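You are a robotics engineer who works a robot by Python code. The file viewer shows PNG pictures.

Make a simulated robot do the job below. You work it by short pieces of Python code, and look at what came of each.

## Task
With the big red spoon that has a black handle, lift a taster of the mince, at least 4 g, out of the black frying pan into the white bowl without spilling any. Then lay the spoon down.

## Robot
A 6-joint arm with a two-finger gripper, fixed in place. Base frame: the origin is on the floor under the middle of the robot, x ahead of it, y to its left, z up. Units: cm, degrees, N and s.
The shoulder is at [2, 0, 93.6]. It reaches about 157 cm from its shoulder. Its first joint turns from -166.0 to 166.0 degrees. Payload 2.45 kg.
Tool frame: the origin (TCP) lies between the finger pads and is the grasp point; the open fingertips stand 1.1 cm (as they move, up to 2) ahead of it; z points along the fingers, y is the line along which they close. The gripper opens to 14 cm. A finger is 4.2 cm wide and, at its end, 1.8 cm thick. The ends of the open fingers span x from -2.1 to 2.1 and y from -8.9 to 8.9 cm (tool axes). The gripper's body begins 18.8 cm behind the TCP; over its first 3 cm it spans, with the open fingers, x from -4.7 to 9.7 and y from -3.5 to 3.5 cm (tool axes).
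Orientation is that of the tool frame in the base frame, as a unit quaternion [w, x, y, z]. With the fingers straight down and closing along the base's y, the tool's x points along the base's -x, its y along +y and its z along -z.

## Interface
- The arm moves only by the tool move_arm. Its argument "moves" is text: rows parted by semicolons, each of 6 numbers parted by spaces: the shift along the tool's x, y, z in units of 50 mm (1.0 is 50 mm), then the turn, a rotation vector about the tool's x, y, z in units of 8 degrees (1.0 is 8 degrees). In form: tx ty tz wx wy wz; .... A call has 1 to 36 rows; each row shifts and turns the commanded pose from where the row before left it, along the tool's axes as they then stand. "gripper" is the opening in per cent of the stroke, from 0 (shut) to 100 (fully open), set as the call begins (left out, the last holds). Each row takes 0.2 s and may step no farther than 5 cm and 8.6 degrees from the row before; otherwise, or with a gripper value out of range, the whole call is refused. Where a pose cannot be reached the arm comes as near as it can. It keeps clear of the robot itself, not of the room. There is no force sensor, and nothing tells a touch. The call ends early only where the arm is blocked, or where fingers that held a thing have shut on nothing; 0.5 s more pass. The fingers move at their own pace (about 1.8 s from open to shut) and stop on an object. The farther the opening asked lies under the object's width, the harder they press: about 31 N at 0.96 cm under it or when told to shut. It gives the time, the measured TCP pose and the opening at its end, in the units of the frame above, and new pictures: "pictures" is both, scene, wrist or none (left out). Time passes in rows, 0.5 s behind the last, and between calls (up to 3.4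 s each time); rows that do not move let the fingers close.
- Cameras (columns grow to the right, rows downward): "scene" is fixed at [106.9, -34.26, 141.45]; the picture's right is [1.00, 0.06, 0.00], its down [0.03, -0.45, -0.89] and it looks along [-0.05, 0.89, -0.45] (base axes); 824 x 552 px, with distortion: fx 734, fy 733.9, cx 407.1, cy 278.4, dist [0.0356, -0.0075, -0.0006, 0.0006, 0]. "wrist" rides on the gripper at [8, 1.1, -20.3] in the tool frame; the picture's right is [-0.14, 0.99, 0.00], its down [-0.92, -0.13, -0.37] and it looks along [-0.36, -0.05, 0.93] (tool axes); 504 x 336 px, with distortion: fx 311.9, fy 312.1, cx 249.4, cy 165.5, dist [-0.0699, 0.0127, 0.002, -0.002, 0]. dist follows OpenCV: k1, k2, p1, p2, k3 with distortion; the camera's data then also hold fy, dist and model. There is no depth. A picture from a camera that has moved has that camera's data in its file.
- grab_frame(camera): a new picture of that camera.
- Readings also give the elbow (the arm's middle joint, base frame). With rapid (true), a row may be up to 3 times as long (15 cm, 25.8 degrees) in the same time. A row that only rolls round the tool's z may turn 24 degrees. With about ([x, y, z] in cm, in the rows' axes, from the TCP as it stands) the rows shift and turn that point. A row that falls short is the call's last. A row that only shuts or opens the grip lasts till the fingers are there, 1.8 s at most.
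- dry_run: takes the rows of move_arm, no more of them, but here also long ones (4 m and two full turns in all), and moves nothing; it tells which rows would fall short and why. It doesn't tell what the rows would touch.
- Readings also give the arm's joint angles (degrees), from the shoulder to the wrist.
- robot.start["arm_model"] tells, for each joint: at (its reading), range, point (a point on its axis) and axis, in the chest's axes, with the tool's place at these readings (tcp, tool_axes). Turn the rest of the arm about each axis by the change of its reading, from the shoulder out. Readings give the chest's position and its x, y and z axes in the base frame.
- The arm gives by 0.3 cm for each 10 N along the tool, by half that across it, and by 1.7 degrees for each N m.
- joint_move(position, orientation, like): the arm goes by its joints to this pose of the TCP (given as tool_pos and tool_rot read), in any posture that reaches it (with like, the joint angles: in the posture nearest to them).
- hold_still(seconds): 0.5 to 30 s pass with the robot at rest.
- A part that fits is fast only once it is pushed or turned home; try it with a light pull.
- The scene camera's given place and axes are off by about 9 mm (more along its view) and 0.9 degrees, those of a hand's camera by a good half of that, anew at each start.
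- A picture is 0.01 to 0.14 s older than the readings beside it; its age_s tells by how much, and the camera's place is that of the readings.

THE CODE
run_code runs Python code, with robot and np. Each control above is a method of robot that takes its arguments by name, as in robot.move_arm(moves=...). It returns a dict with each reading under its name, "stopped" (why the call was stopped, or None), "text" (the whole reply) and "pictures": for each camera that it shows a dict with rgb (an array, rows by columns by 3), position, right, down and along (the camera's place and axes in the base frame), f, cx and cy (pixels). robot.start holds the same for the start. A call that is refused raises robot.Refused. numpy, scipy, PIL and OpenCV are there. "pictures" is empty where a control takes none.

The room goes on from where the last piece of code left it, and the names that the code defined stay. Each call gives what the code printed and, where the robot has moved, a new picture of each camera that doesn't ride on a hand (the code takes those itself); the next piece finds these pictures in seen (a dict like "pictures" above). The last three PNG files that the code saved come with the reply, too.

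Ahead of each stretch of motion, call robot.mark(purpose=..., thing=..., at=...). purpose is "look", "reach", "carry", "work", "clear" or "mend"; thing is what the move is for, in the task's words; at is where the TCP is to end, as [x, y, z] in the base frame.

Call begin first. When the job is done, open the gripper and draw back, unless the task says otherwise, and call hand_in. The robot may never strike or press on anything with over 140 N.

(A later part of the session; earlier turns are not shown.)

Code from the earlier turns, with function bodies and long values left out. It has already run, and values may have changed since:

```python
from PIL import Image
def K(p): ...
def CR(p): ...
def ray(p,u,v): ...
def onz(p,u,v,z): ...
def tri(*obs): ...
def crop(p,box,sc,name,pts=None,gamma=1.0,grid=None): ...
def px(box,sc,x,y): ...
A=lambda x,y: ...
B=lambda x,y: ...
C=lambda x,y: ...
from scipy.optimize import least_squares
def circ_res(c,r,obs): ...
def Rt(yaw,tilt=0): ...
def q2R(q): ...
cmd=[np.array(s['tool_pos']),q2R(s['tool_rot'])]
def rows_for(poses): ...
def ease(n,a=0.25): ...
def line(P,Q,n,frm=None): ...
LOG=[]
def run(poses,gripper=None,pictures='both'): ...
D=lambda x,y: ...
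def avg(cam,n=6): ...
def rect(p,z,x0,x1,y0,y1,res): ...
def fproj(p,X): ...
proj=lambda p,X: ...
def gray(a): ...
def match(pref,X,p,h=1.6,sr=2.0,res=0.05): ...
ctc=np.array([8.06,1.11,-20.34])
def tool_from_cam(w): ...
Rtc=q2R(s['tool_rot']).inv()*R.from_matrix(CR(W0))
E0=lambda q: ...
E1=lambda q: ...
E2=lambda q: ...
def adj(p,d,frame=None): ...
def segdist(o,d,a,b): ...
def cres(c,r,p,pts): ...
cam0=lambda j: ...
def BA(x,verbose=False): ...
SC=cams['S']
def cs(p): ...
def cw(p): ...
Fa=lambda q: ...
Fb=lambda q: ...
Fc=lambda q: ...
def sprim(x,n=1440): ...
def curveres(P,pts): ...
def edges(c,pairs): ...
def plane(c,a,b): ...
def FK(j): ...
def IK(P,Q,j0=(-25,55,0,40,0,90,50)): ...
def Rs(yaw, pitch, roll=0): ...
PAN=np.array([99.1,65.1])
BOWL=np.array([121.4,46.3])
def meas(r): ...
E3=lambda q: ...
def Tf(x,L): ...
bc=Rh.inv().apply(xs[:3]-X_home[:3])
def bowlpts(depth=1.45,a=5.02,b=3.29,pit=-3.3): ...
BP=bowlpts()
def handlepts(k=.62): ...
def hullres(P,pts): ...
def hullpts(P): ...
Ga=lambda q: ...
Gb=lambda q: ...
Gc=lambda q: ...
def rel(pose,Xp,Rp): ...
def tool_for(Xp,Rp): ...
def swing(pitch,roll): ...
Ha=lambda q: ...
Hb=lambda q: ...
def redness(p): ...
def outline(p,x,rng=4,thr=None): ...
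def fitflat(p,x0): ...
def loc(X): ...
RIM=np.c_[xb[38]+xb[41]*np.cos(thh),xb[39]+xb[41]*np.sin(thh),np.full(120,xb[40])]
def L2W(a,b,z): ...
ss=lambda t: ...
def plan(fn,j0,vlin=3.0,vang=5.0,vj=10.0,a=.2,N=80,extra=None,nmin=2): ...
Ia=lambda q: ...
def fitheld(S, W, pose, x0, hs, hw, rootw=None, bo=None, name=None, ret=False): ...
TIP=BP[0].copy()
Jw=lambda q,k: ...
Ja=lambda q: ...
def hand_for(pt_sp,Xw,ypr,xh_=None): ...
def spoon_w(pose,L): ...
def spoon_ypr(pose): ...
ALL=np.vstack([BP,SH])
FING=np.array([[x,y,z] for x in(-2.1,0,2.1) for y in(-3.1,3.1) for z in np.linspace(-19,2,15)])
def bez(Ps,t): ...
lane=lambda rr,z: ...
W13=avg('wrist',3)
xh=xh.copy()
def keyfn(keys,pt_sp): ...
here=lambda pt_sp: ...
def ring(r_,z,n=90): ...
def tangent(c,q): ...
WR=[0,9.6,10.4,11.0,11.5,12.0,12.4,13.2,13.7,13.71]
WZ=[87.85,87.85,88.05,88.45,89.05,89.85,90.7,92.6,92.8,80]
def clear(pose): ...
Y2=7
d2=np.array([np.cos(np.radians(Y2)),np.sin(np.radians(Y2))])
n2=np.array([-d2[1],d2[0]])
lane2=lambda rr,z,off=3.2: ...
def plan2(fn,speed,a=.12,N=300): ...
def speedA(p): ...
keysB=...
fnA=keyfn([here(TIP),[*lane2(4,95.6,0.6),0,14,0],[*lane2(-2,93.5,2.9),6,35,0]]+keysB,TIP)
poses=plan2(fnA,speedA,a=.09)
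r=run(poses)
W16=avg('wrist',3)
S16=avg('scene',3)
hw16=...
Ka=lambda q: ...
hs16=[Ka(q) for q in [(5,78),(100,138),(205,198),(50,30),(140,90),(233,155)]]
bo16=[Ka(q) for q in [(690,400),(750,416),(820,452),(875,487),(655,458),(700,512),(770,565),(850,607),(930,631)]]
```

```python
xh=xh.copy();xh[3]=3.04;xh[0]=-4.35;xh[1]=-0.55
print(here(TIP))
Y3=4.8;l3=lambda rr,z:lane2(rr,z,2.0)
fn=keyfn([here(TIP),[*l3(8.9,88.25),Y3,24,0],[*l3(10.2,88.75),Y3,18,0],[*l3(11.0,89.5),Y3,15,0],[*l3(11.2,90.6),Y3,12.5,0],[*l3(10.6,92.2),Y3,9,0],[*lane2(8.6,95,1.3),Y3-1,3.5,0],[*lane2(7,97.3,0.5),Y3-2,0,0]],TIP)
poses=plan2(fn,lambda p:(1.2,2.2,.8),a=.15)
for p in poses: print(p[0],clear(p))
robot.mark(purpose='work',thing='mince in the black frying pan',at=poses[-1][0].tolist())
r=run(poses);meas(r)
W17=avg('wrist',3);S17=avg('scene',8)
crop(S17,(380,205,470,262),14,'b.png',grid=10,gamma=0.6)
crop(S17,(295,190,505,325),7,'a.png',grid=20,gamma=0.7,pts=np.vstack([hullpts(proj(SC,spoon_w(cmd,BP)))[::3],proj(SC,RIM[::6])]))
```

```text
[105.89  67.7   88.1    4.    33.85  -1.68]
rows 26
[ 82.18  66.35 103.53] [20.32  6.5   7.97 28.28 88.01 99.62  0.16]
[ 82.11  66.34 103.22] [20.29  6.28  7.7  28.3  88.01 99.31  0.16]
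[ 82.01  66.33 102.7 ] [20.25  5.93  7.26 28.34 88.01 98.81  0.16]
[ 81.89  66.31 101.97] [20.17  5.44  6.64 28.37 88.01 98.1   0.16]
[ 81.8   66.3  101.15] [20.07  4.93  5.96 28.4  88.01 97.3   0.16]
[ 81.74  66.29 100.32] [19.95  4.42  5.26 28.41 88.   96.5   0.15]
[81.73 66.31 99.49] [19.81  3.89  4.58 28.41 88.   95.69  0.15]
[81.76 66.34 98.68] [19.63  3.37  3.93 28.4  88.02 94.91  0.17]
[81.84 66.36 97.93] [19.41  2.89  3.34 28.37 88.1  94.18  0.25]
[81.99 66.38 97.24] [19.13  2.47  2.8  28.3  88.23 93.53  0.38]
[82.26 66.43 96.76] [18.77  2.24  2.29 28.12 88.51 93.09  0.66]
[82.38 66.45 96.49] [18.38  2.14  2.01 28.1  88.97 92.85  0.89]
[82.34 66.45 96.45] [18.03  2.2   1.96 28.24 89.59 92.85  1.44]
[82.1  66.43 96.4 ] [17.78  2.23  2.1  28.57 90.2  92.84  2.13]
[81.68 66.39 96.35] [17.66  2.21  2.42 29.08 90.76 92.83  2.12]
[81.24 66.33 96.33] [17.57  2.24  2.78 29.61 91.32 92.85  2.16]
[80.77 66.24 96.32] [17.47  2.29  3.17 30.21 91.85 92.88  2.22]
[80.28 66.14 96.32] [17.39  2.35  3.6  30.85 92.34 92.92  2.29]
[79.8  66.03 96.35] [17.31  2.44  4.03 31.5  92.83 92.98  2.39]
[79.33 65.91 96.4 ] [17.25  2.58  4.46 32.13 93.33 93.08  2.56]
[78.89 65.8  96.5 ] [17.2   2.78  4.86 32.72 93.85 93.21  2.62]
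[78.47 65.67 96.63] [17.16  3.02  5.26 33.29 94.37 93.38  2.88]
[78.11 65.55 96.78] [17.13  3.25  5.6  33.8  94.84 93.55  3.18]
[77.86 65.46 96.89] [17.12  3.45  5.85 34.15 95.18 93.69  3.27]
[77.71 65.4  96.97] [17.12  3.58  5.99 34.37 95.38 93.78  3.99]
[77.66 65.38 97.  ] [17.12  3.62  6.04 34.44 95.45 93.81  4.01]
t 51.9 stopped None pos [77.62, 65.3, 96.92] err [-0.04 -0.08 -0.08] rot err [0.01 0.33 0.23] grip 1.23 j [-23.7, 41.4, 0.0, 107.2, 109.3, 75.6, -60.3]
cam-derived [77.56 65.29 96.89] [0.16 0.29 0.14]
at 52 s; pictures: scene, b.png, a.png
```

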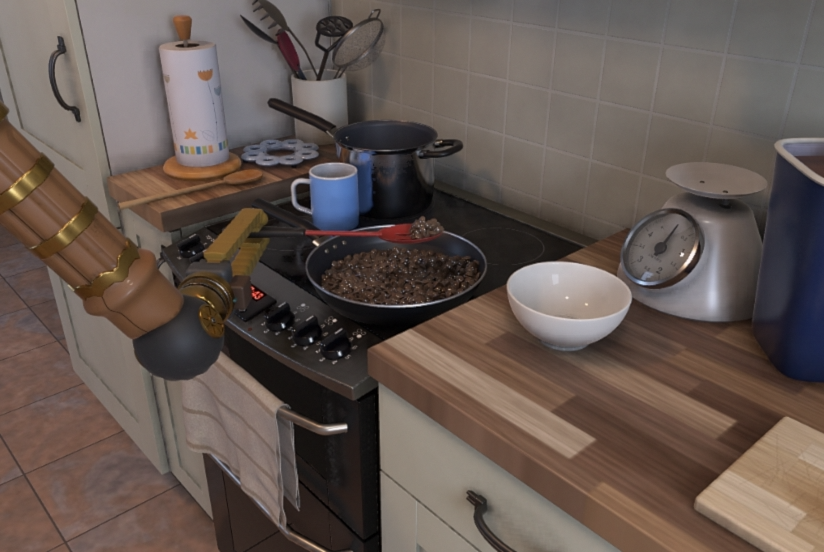

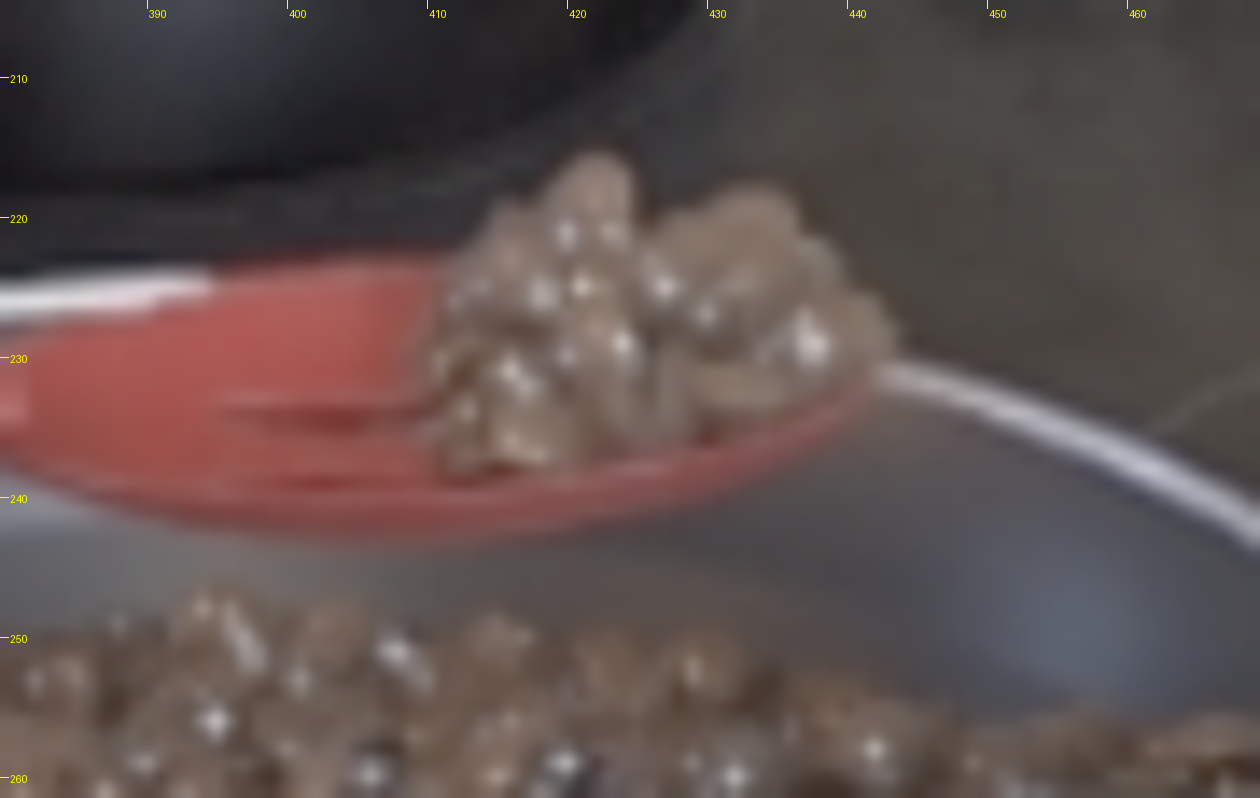

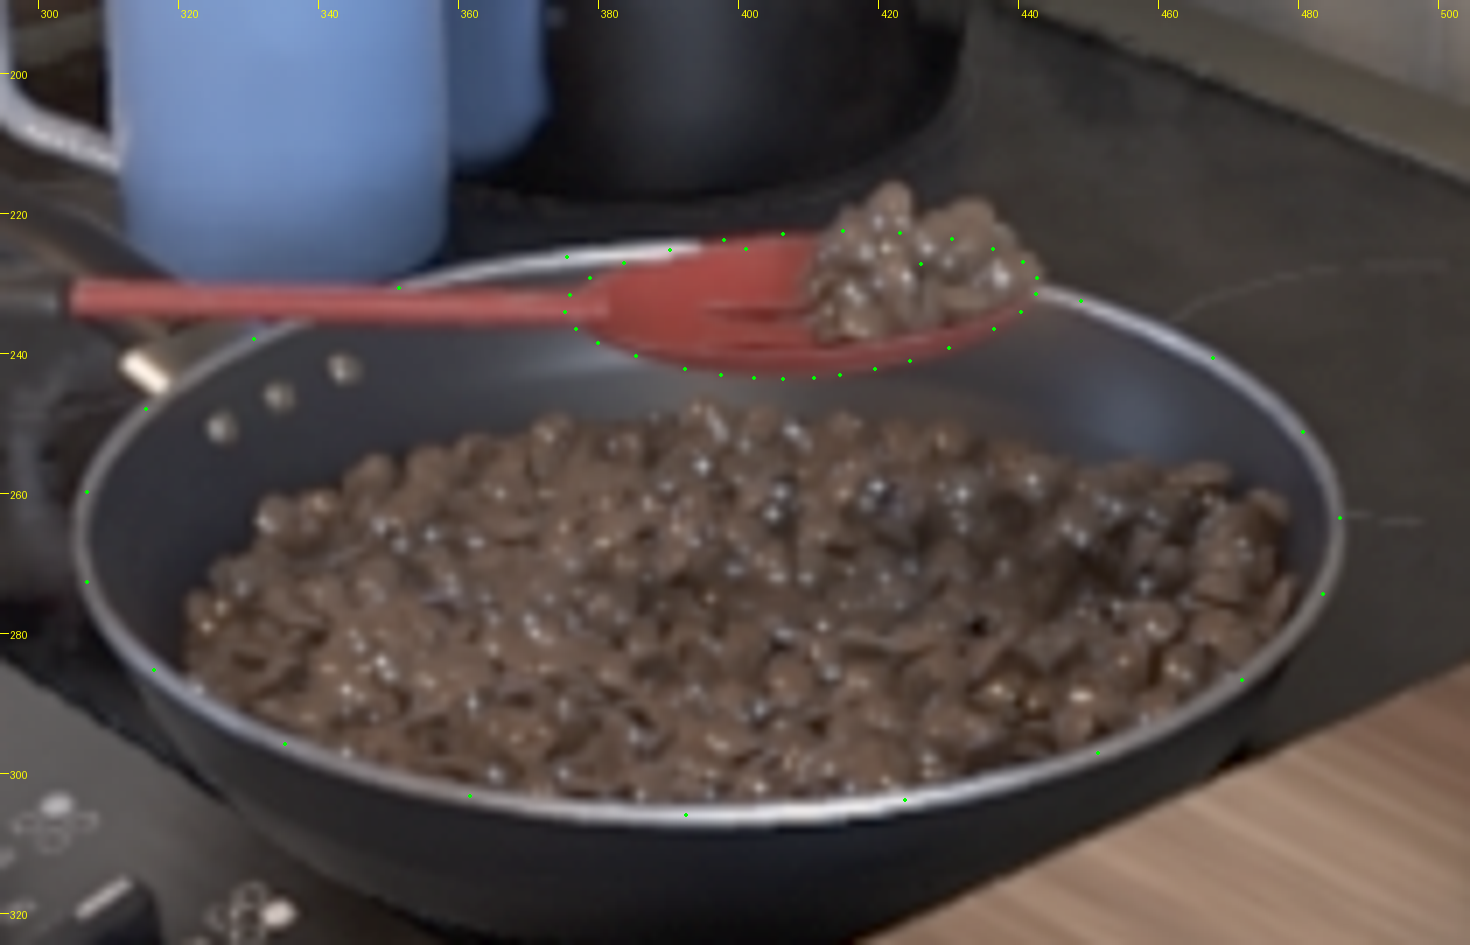

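```python
YB=-12;dB=np.array([np.cos(np.radians(YB)),np.sin(np.radians(YB))])
lb=lambda rr,z:np.r_[BOWL+rr*dB,z]
h0=here(TIP);print(h0)
def fn(t): return hand_for(TIP,bez([h0[:3],[106.3,65.8,104.5],[113,57,104.3],lb(2.6,102.8)],t),[h0[3]+(YB-h0[3])*t*t,h0[4]+(-7-h0[4])*(1-(1-min(1,t/.5))**2),h0[5]+(4-h0[5])*ss(t/.45)])
poses=plan2(fn,lambda p:(1.8,2.0,1.7),a=.3)
for p in poses: print(p[0],spoon_w(p,TIP),clear(p),loc(p[0]+p[1].apply([-5,0,-20])))
print(robot.dry_run(moves=rows_for(poses))['text'])
```

```text
[105.99  66.45  97.3    2.8    0.     0.  ]
rows 29
[77.66 65.38 97.02] [105.99  66.44  97.38] [17.11  3.66  6.04 34.44 95.52 93.83  4.05] [-12.95  -7.95  97.93]
[77.68 65.35 97.11] [106.    66.42  97.61] [17.06  3.78  6.03 34.45 95.72 93.91  4.18] [-12.93  -7.96  98.03]
[77.72 65.3  97.24] [106.04  66.36  97.98] [16.97  3.98  6.   34.46 96.05 94.03  4.4 ] [-12.87  -7.98  98.18]
[77.8  65.21 97.43] [106.11  66.25  98.51] [16.82  4.25  5.94 34.39 96.51 94.2   4.06] [-12.76  -8.    98.37]
[77.95 65.05 97.67] [106.25  66.05  99.16] [16.57  4.59  5.84 34.22 96.69 94.41  4.48] [-12.56  -8.04  98.57]
[78.22 64.8  97.94] [106.49  65.71  99.9 ] [16.19  4.97  5.67 33.94 96.89 94.67  4.98] [-12.23  -8.09  98.75]
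[78.64 64.42 98.24] [106.87  65.19 100.7 ] [15.61  5.36  5.4  33.52 97.11 94.97  5.34] [-11.7   -8.15  98.88]
[79.25 63.87 98.55] [107.45  64.44 101.48] [14.79  5.73  5.04 32.96 97.35 95.24  5.76] [-10.95  -8.22  98.97]
[80.08 63.16 98.87] [108.24  63.44 102.18] [13.68  6.03  4.63 32.2  97.59 95.24  5.94] [-9.96 -8.31 99.04]
[81.01 62.39 99.14] [109.13  62.32 102.71] [12.44  6.26  4.32 31.37 97.82 95.31  6.31] [-8.88 -8.4  99.16]
[81.97 61.59 99.38] [110.08  61.16 103.07] [11.17  6.42  4.19 30.51 98.04 95.47  6.36] [-7.78 -8.5  99.34]
[82.95 60.81 99.59] [111.04  60.   103.33] [ 9.89  6.55  4.24 29.63 98.25 95.68  6.59] [-6.69 -8.6  99.56]
[83.95 60.03 99.76] [112.03  58.83 103.49] [ 8.62  6.63  4.34 28.73 98.42 95.84  6.52] [-5.6  -8.68 99.73]
[84.96 59.26 99.86] [113.02  57.67 103.59] [ 7.39  6.64  4.29 27.79 98.51 95.94  6.6 ] [-4.51 -8.75 99.83]
[85.99 58.51 99.9 ] [114.02  56.51 103.63] [ 6.25  6.61  4.28 26.81 98.56 95.99  6.63] [-3.43 -8.8  99.87]
[87.03 57.77 99.91] [115.03  55.36 103.64] [ 5.25  6.54  4.16 25.8  98.57 95.99  6.38] [-2.36 -8.83 99.88]
[88.09 57.05 99.88] [116.05  54.22 103.61] [ 4.34  6.43  4.02 24.77 98.54 95.96  6.3 ] [-1.3  -8.85 99.85]
[89.15 56.34 99.82] [117.07  53.09 103.56] [ 3.52  6.31  3.95 23.7  98.48 95.91  6.2 ] [-0.24 -8.85 99.79]
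[90.23 55.64 99.75] [118.09  51.96 103.48] [ 2.82  6.16  3.84 22.6  98.41 95.83  6.06] [ 0.81 -8.83 99.72]
[91.32 54.96 99.65] [119.12  50.84 103.39] [ 2.26  6.    3.76 21.48 98.31 95.74  5.89] [ 1.85 -8.79 99.62]
[92.39 54.3  99.55] [120.12  49.76 103.28] [ 1.89  5.83  3.67 20.35 98.21 95.63  5.85] [ 2.86 -8.74 99.52]
[93.34 53.73 99.45] [121.02  48.81 103.18] [ 1.71  5.67  3.55 19.33 98.1  95.53  5.64] [ 3.75 -8.68 99.42]
[94.18 53.25 99.35] [121.79  48.   103.08] [ 1.66  5.53  3.45 18.44 98.01 95.44  5.57] [ 4.51 -8.62 99.32]
[94.89 52.84 99.27] [122.45  47.31 103.  ] [ 1.69  5.42  3.38 17.68 97.93 95.35  5.48] [ 5.16 -8.55 99.24]
[95.48 52.51 99.2 ] [122.98  46.75 102.93] [ 1.76  5.33  3.32 17.04 97.86 95.28  5.39] [ 5.68 -8.5  99.17]
[95.93 52.26 99.14] [123.4   46.32 102.87] [ 1.82  5.27  3.27 16.55 97.8  95.23  5.32] [ 6.09 -8.45 99.11]
[96.26 52.08 99.1 ] [123.7   46.01 102.83] [ 1.88  5.22  3.25 16.19 97.76 95.19  5.34] [ 6.38 -8.42 99.07]
[96.46 51.97 99.08] [123.88  45.82 102.81] [ 1.91  5.2   3.23 15.98 97.73 95.16  5.37] [ 6.55 -8.4  99.05]
[96.52 51.94 99.07] [123.94  45.76 102.8 ] [ 1.93  5.19  3.22 15.91 97.73 95.15  5.36] [ 6.61 -8.39 99.04]
every row is in reach
at 52 s; pictures: scene
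```

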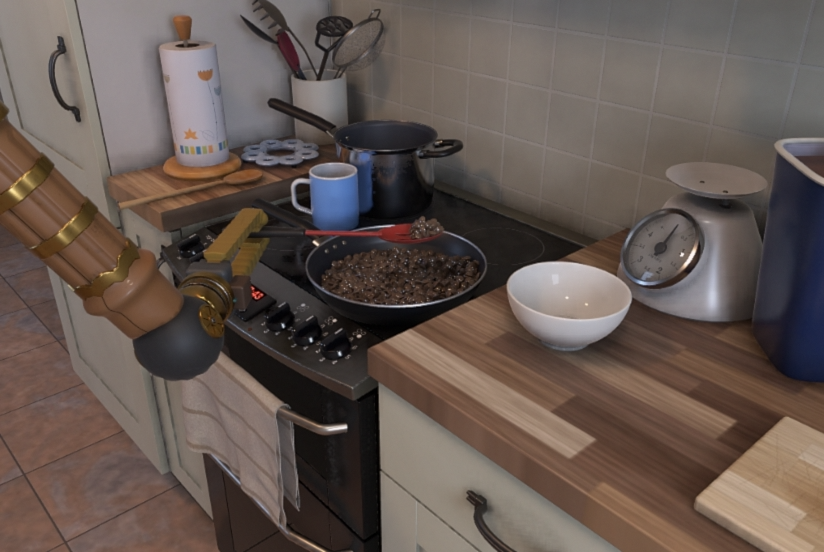

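```python
robot.mark(purpose='carry',thing='taster of mince to the white bowl',at=poses[-1][0].tolist())
r=run(poses);meas(r)
W18=avg('wrist',3);S18=avg('scene',8)
crop(S18,(495,225,645,335),9,'b.png',grid=10,gamma=0.7,pts=hullpts(proj(SC,spoon_w(cmd,BP)))[::3])
crop(S18,(380,200,660,380),5,'a.png',grid=20,gamma=0.6)
```

```text
t 57.8 stopped None pos [96.53, 51.84, 98.92] err [ 0.01 -0.1  -0.15] rot err [-0.02 -0.11 -0.1 ] grip 1.23 j [-13.6, 45.0, 0.0, 99.4, 114.7, 75.4, -65.0]
cam-derived [96.54 51.83 98.81] [ 0.12  0.03 -0.25]
at 58 s; pictures: scene, b.png, a.png
```

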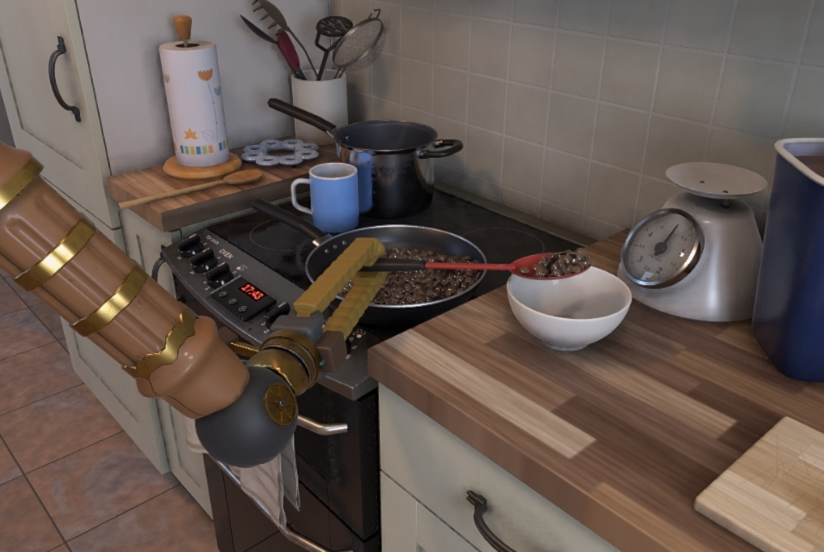

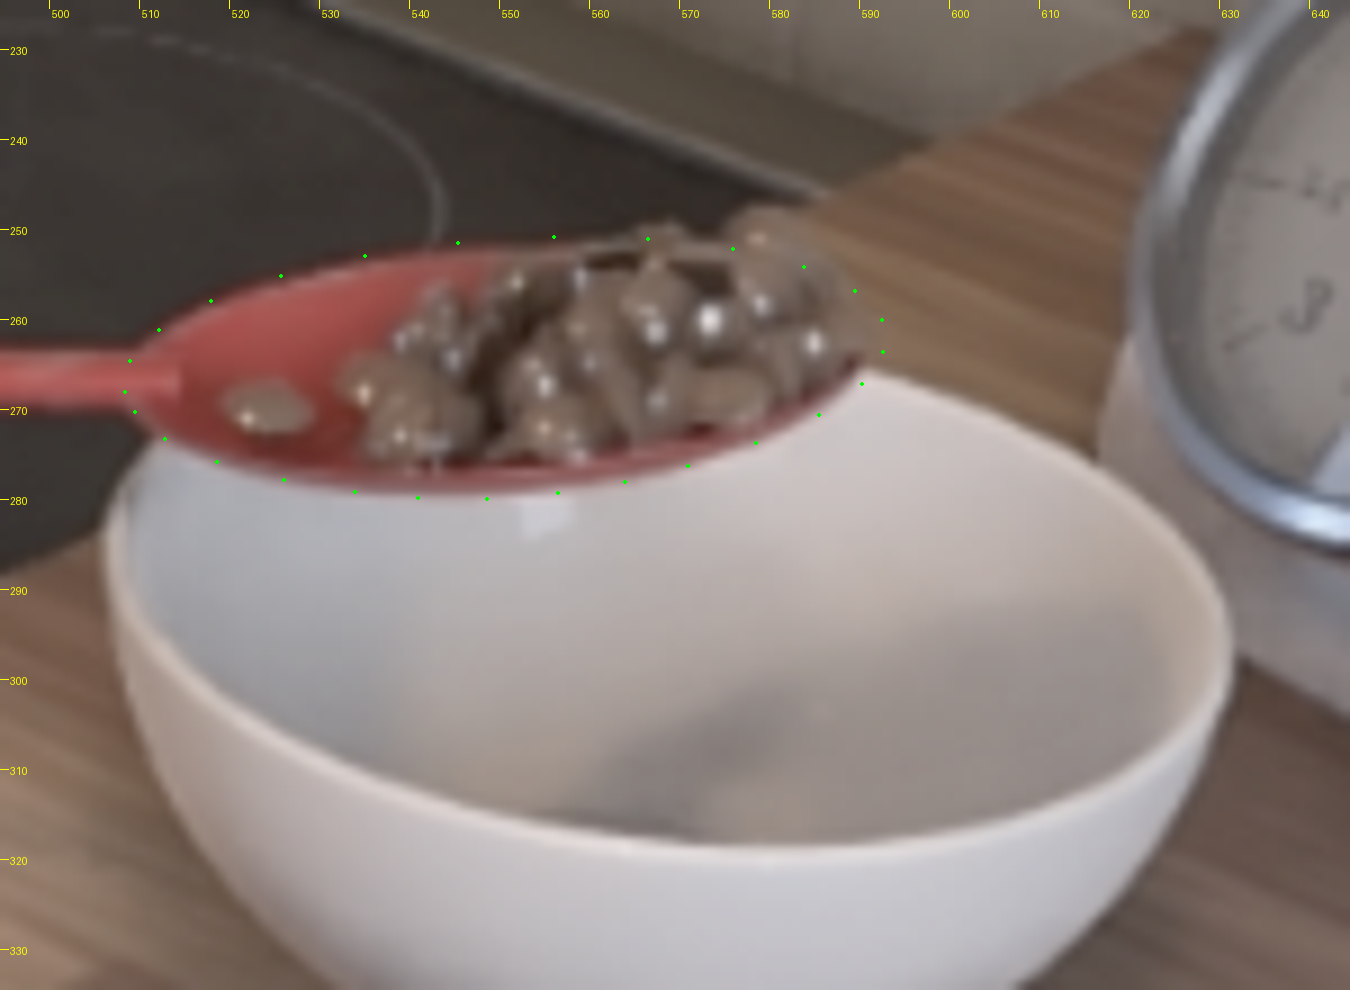

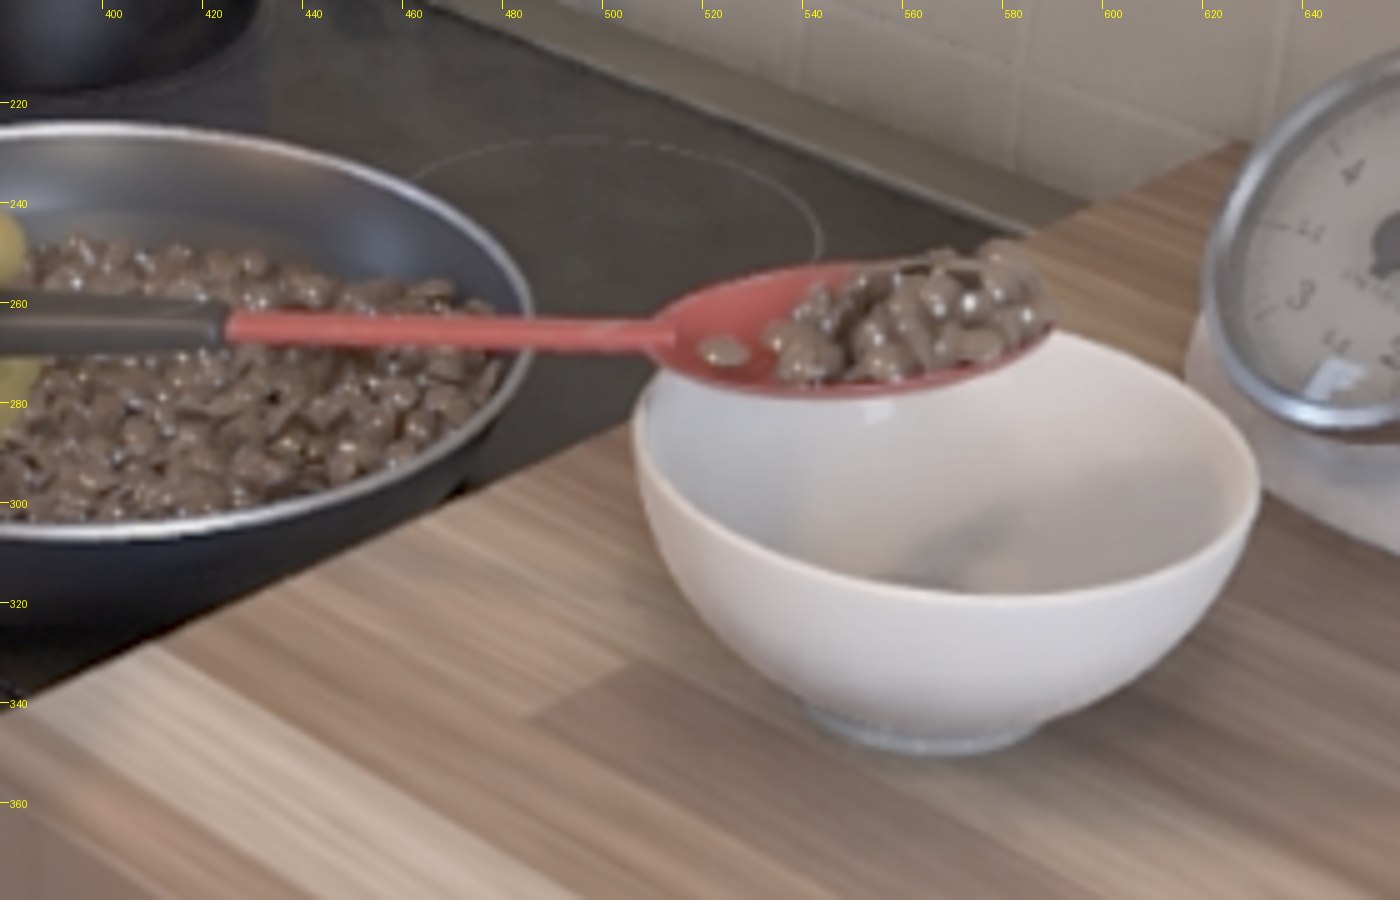

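```python
fn=keyfn([here(TIP),[*lb(2.2,100.2),YB,10,1],[*lb(1.4,98.0),YB,25,0],[*lb(0.5,96.7),YB,40,0],[*lb(-0.3,96.2),YB,60,0],[*lb(-0.6,96.3),YB,78,0]],TIP)
poses=plan2(fn,lambda p:(2.0,3.8,1.0),a=.15)
for p in poses[::2]: print(p[0],spoon_w(p,TIP),clear(p))
d=robot.dry_run(moves=rows_for(poses))['text'];print(d)
if d.startswith('every row') and min(clear(p)[0] for p in poses)>1.0:
    robot.mark(purpose='work',thing='taster of mince into the white bowl',at=poses[-1][0].tolist())
    r=run(poses);meas(r)
    W19=avg('wrist',3);S19=avg('scene',6)
    crop(S19,(495,225,645,355),8,'b.png',grid=10,gamma=0.7)
    crop(W19,(0,0,504,336),3,'w.png',gamma=0.7)
```

```text
rows 29
[96.5  51.94 99.2 ] [123.94  45.76 102.74] [ 1.92  5.35  3.36 15.94 97.89 95.34  5.5 ]
[ 96.31  51.98 100.27] [123.9   45.77 102.24] [ 1.91  6.67  4.5  16.17 99.2  96.8   6.64]
[ 96.12  52.01 102.41] [123.76  45.8  101.27] [ 1.84  8.82  6.61 16.62 99.69 99.18 19.69]
[ 96.26  51.98 104.81] [123.55  45.84 100.21] [  1.76  10.32   8.78  17.06  99.19 101.32  19.19]
[ 96.69  51.88 107.09] [123.23  45.91  99.1 ] [  1.58  11.63  10.9   17.49  98.53 103.42  18.53]
[ 97.45  51.72 109.39] [122.82  46.    98.11] [  1.43  12.18  13.08  17.89  97.86 105.59  17.86]
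[ 98.58  51.48 111.75] [122.4   46.09  97.35] [  1.47  12.25  15.36  18.27  97.25 107.89  17.25]
[100.07  51.16 114.07] [121.98  46.18  96.79] [  1.63  12.4   17.65  18.68  96.72 110.21  16.72]
[101.92  50.77 116.36] [121.65  46.25  96.51] [  1.98  12.7   19.97  19.16  96.45 112.56  16.45]
[104.08  50.31 118.42] [121.36  46.31  96.3 ] [  2.36  13.01  22.13  19.68  96.27 114.73  16.27]
[106.53  49.79 120.26] [121.14  46.36  96.2 ] [  2.81  13.35  24.15  20.26  96.2  116.72  16.2 ]
[109.21  49.22 121.83] [120.99  46.39  96.2 ] [  3.32  13.73  26.05  20.93  96.2  118.51  16.2 ]
[112.06  48.61 123.09] [120.88  46.41  96.23] [  3.67  14.07  27.8   21.65  96.23 120.01  16.23]
[114.12  48.17 123.77] [120.82  46.42  96.28] [  3.85  14.31  28.93  22.19  96.28 120.89  16.28]
[114.82  48.03 123.97] [120.81  46.42  96.3 ] [  3.91  14.38  29.31  22.38  96.3  121.16  16.3 ]
every row is in reach
t 63.8 stopped None pos [114.9, 47.93, 123.76] err [ 0.08 -0.1  -0.21] rot err [-0.06  0.45  0.01] grip 1.23 j [-8.7, 47.3, 0.0, 60.2, 92.7, 71.2, 60.7]
cam-derived [114.8   47.83 123.87] [ 0.07  0.42 -0.1 ]
at 64 s; pictures: scene, b.png, w.png
```

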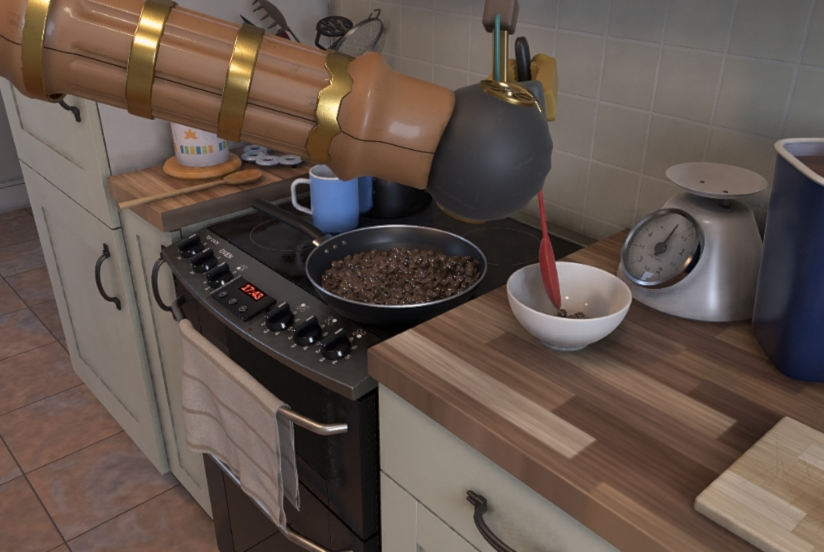

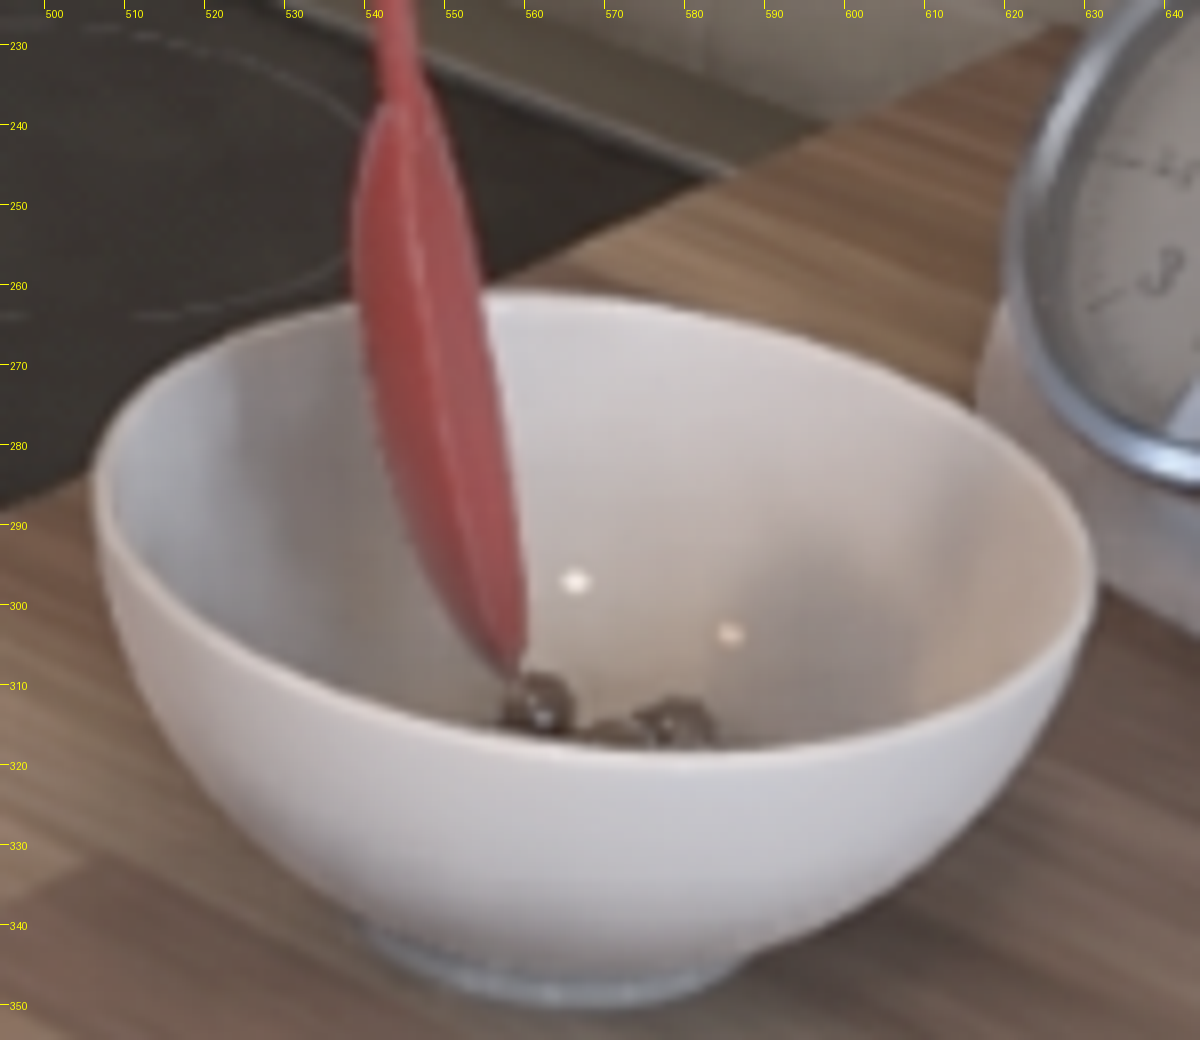

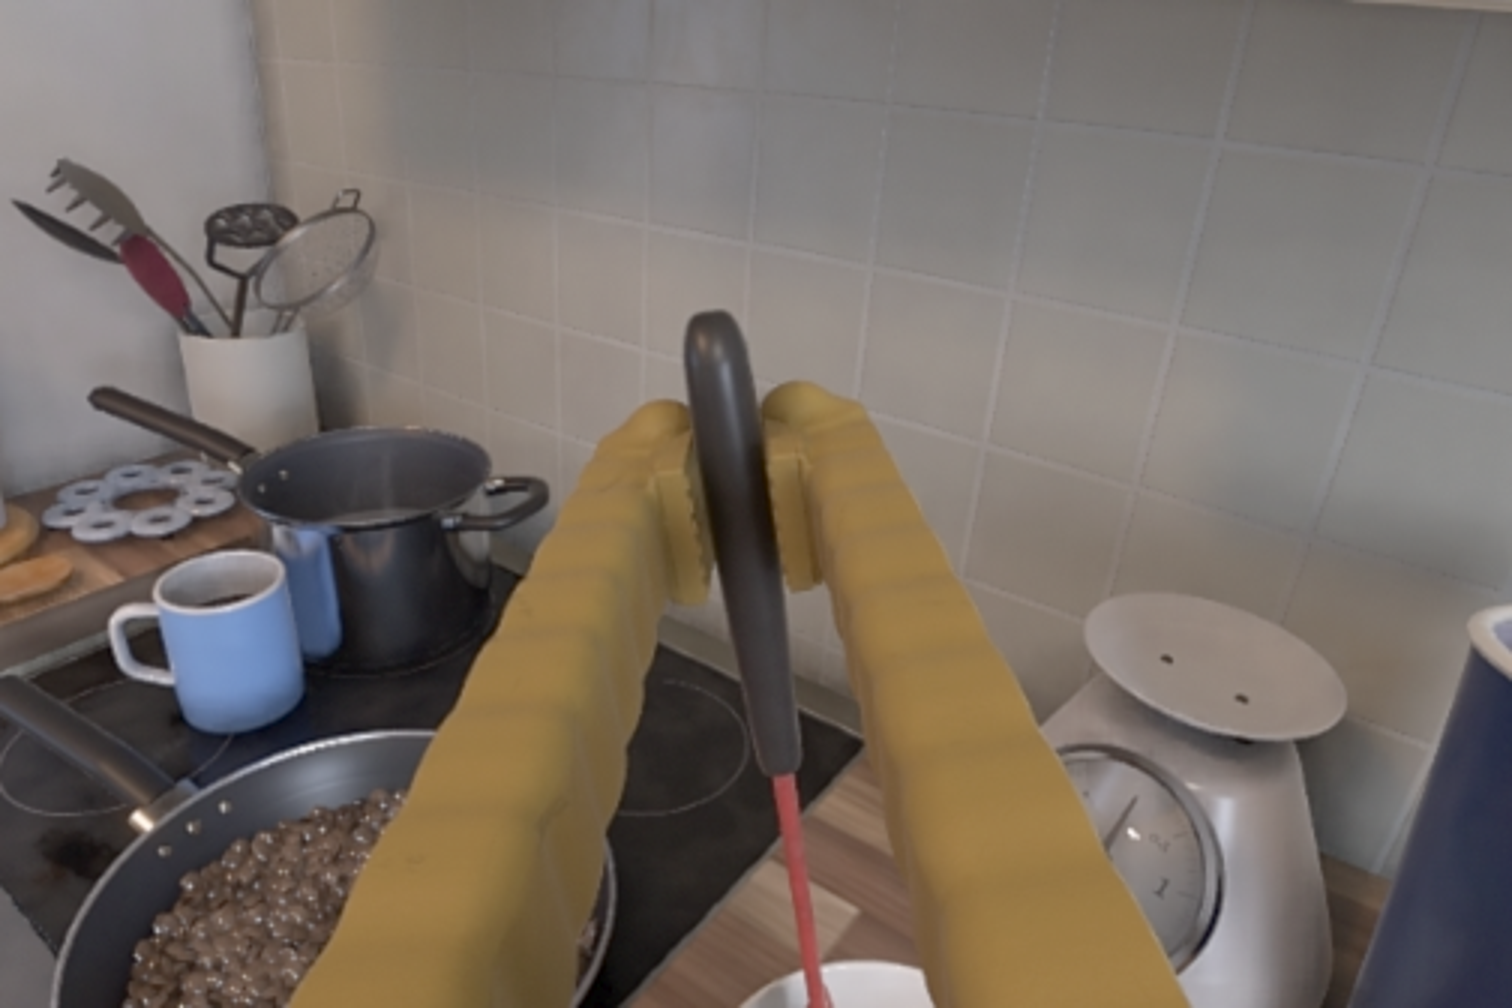

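```python
def wcam(pose):
    Wc=dict(W19); Wc['position']=pose[0]+pose[1].apply(ctc); Wc['right'],Wc['down'],Wc['along']=(pose[1]*Rtc).as_matrix().T; return cw(Wc)
def lowtip(pose,w=1.23): return min((pose[0]+pose[1].apply([x,-(w/2+.9),1.08]))[2] for x in(-1.2,1.2))-.95
RO=-53
def endpose(v): return hand_for(bc,L2W(32.6,8.3,v[0]),[-39.5,v[1],RO])
v=least_squares(lambda v:[spoon_w(endpose(v),BP)[:,2].min()-92.25,lowtip(endpose(v),2.2)-92.3],[95,0.5]).x
PE=endpose(v);print(v,PE[0],loc(PE[0]),(PE[1]*Rt(0).inv()).as_euler('ZYX',degrees=True),loc(spoon_w(PE,[4.4,0,0])),loc(spoon_w(PE,TIP)))
h0=here(TIP);te=spoon_w(PE,TIP);ye=np.array([-39.5,v[1],RO])
def fnL(t):
    return hand_for(TIP,bez([h0[:3],[121,46,110],[127,27,103],te],t),h0[3:]+(ye-h0[3:])*np.array([ss(t),1-(1-t)**1.25,t**1.4]))
j=np.array(LOG[-1]['joint angles'])
for t in np.linspace(0,1,16):
    p=fnL(t);c=wcam(p);j,e=IK(*p,j);o=c['position'];dh=np.linalg.norm(o[:2]-BOWL)-7.35
    print(round(t,2),p[0],clear(p)[[0,3,4,5]],'uv',proj(c,[*BOWL,93.9])[0],'vis to r',round(7.35-5*dh/(o[2]-98.9),1),j[[3,4,5,6]],round(e,2))
```

```text
[94.92  1.56] [108.53  39.95  95.29] [ 9.33  6.41 95.29] [-41.33  -0.87  34.41] [ 9.39  6.18 95.52] [37.57  8.97 94.96]
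0.0 [114.82  48.03 123.97] [  3.91  22.38  96.3  121.16] uv [288.68 406.4 ] vis to r 5.4 [60.48 92.37 70.9  60.8 ] 0.0
0.07 [112.    48.38 125.59] [  4.51  24.06  98.77 122.49] uv [279.88 414.2 ] vis to r 5.3 [64.27 92.1  70.76 53.77] 0.0
0.13 [109.52  48.42 126.38] [  5.1   25.06 100.72 123.02] uv [267.38 413.69] vis to r 5.1 [67.57 91.28 70.55 47.06] 0.0
0.2 [107.4   48.26 126.42] [  5.39  25.38 102.19 122.83] uv [253.71 405.64] vis to r 4.8 [70.64 90.05 69.89 40.59] 0.0
0.27 [105.69  47.97 125.78] [  5.39  25.03 103.18 121.99] uv [240.86 391.21] vis to r 4.6 [73.5  88.46 68.61 34.46] 0.0
0.33 [104.4   47.6  124.52] [  5.23  24.08 103.76 120.56] uv [230.33 371.74] vis to r 4.3 [76.13 86.54 66.63 28.78] 0.0
0.4 [103.54  47.18 122.73] [  5.07  22.57 103.95 118.64] uv [223.13 348.66] vis to r 4.0 [78.48 84.32 63.93 23.7 ] 0.0
0.47 [103.11  46.7  120.46] [  4.97  20.58 103.76 116.29] uv [219.93 323.36] vis to r 3.7 [80.51 81.79 60.55 19.37] 0.0
0.53 [103.08  46.16 117.81] [  4.83  18.21 103.23 113.59] uv [221.07 297.1 ] vis to r 3.4 [82.18 78.88 56.59 15.96] 0.0
0.6 [103.41  45.53 114.85] [  4.61  15.56 102.38 110.63] uv [226.7  270.96] vis to r 3.1 [83.43 75.46 52.21 13.67] 0.0
0.67 [104.03  44.81 111.65] [  4.5   12.83 101.2  107.47] uv [236.83 245.92] vis to r 2.7 [84.23 71.31 47.62 12.73] 0.0
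0.73 [104.87  43.98 108.29] [  4.93  10.29  99.74 104.21] uv [251.45 222.84] vis to r 2.4 [84.57 66.14 43.09 13.4 ] 0.0
0.8 [105.83  43.06 104.86] [  6.12   7.9   98.05 100.91] uv [270.54 202.57] vis to r 1.9 [84.43 59.61 38.96 15.95] 0.0
0.87 [106.82  42.05 101.44] [ 5.62  4.72 96.18 97.66] uv [294.03 185.99] vis to r 1.4 [83.82 51.49 35.67 20.53] 0.0
0.93 [107.76  41.    98.16] [ 6.02  3.09 94.21 94.58] uv [321.68 174.12] vis to r 0.8 [82.72 41.94 33.71 26.91] 0.0
1.0 [108.53  39.95  95.29] [ 7.43  4.26 92.25 91.86] uv [351.84 167.77] vis to r 0.1 [80.94 32.02 33.96 34.15] 0.0
at 64 s; pictures: none, as the robot has not moved
```

```python
poses=plan2(lambda t:fnL(t*.51),lambda p:(2.8,5.5,2.2),a=.25)
robot.mark(purpose='carry',thing='big red spoon back to the counter',at=PE[0].tolist())
r=run(poses);meas(r)
W20=avg('wrist',8);S20=avg('scene',3)
crop(W20,(180,262,290,336),12,'b.png',grid=10,gamma=0.7)
crop(W20,(0,0,504,336),3,'w.png',gamma=0.7)
crop(S20,(400,130,660,360),5,'a.png',grid=20,gamma=0.7,pts=hullpts(proj(SC,spoon_w(cmd,BP)))[::3])
```

```text
rows 14
t 67.1 stopped None pos [103.11, 46.37, 118.71] err [ 0.06  0.01 -0.07] rot err [0.19 0.   0.35] grip 1.23 j [-10.7, 33.7, 0.0, 81.2, 79.5, 58.2, 17.7]
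cam-derived [102.99  46.35 118.77] [ 0.33 -0.04  0.18]
at 67 s; pictures: scene, b.png, w.png, a.png
```

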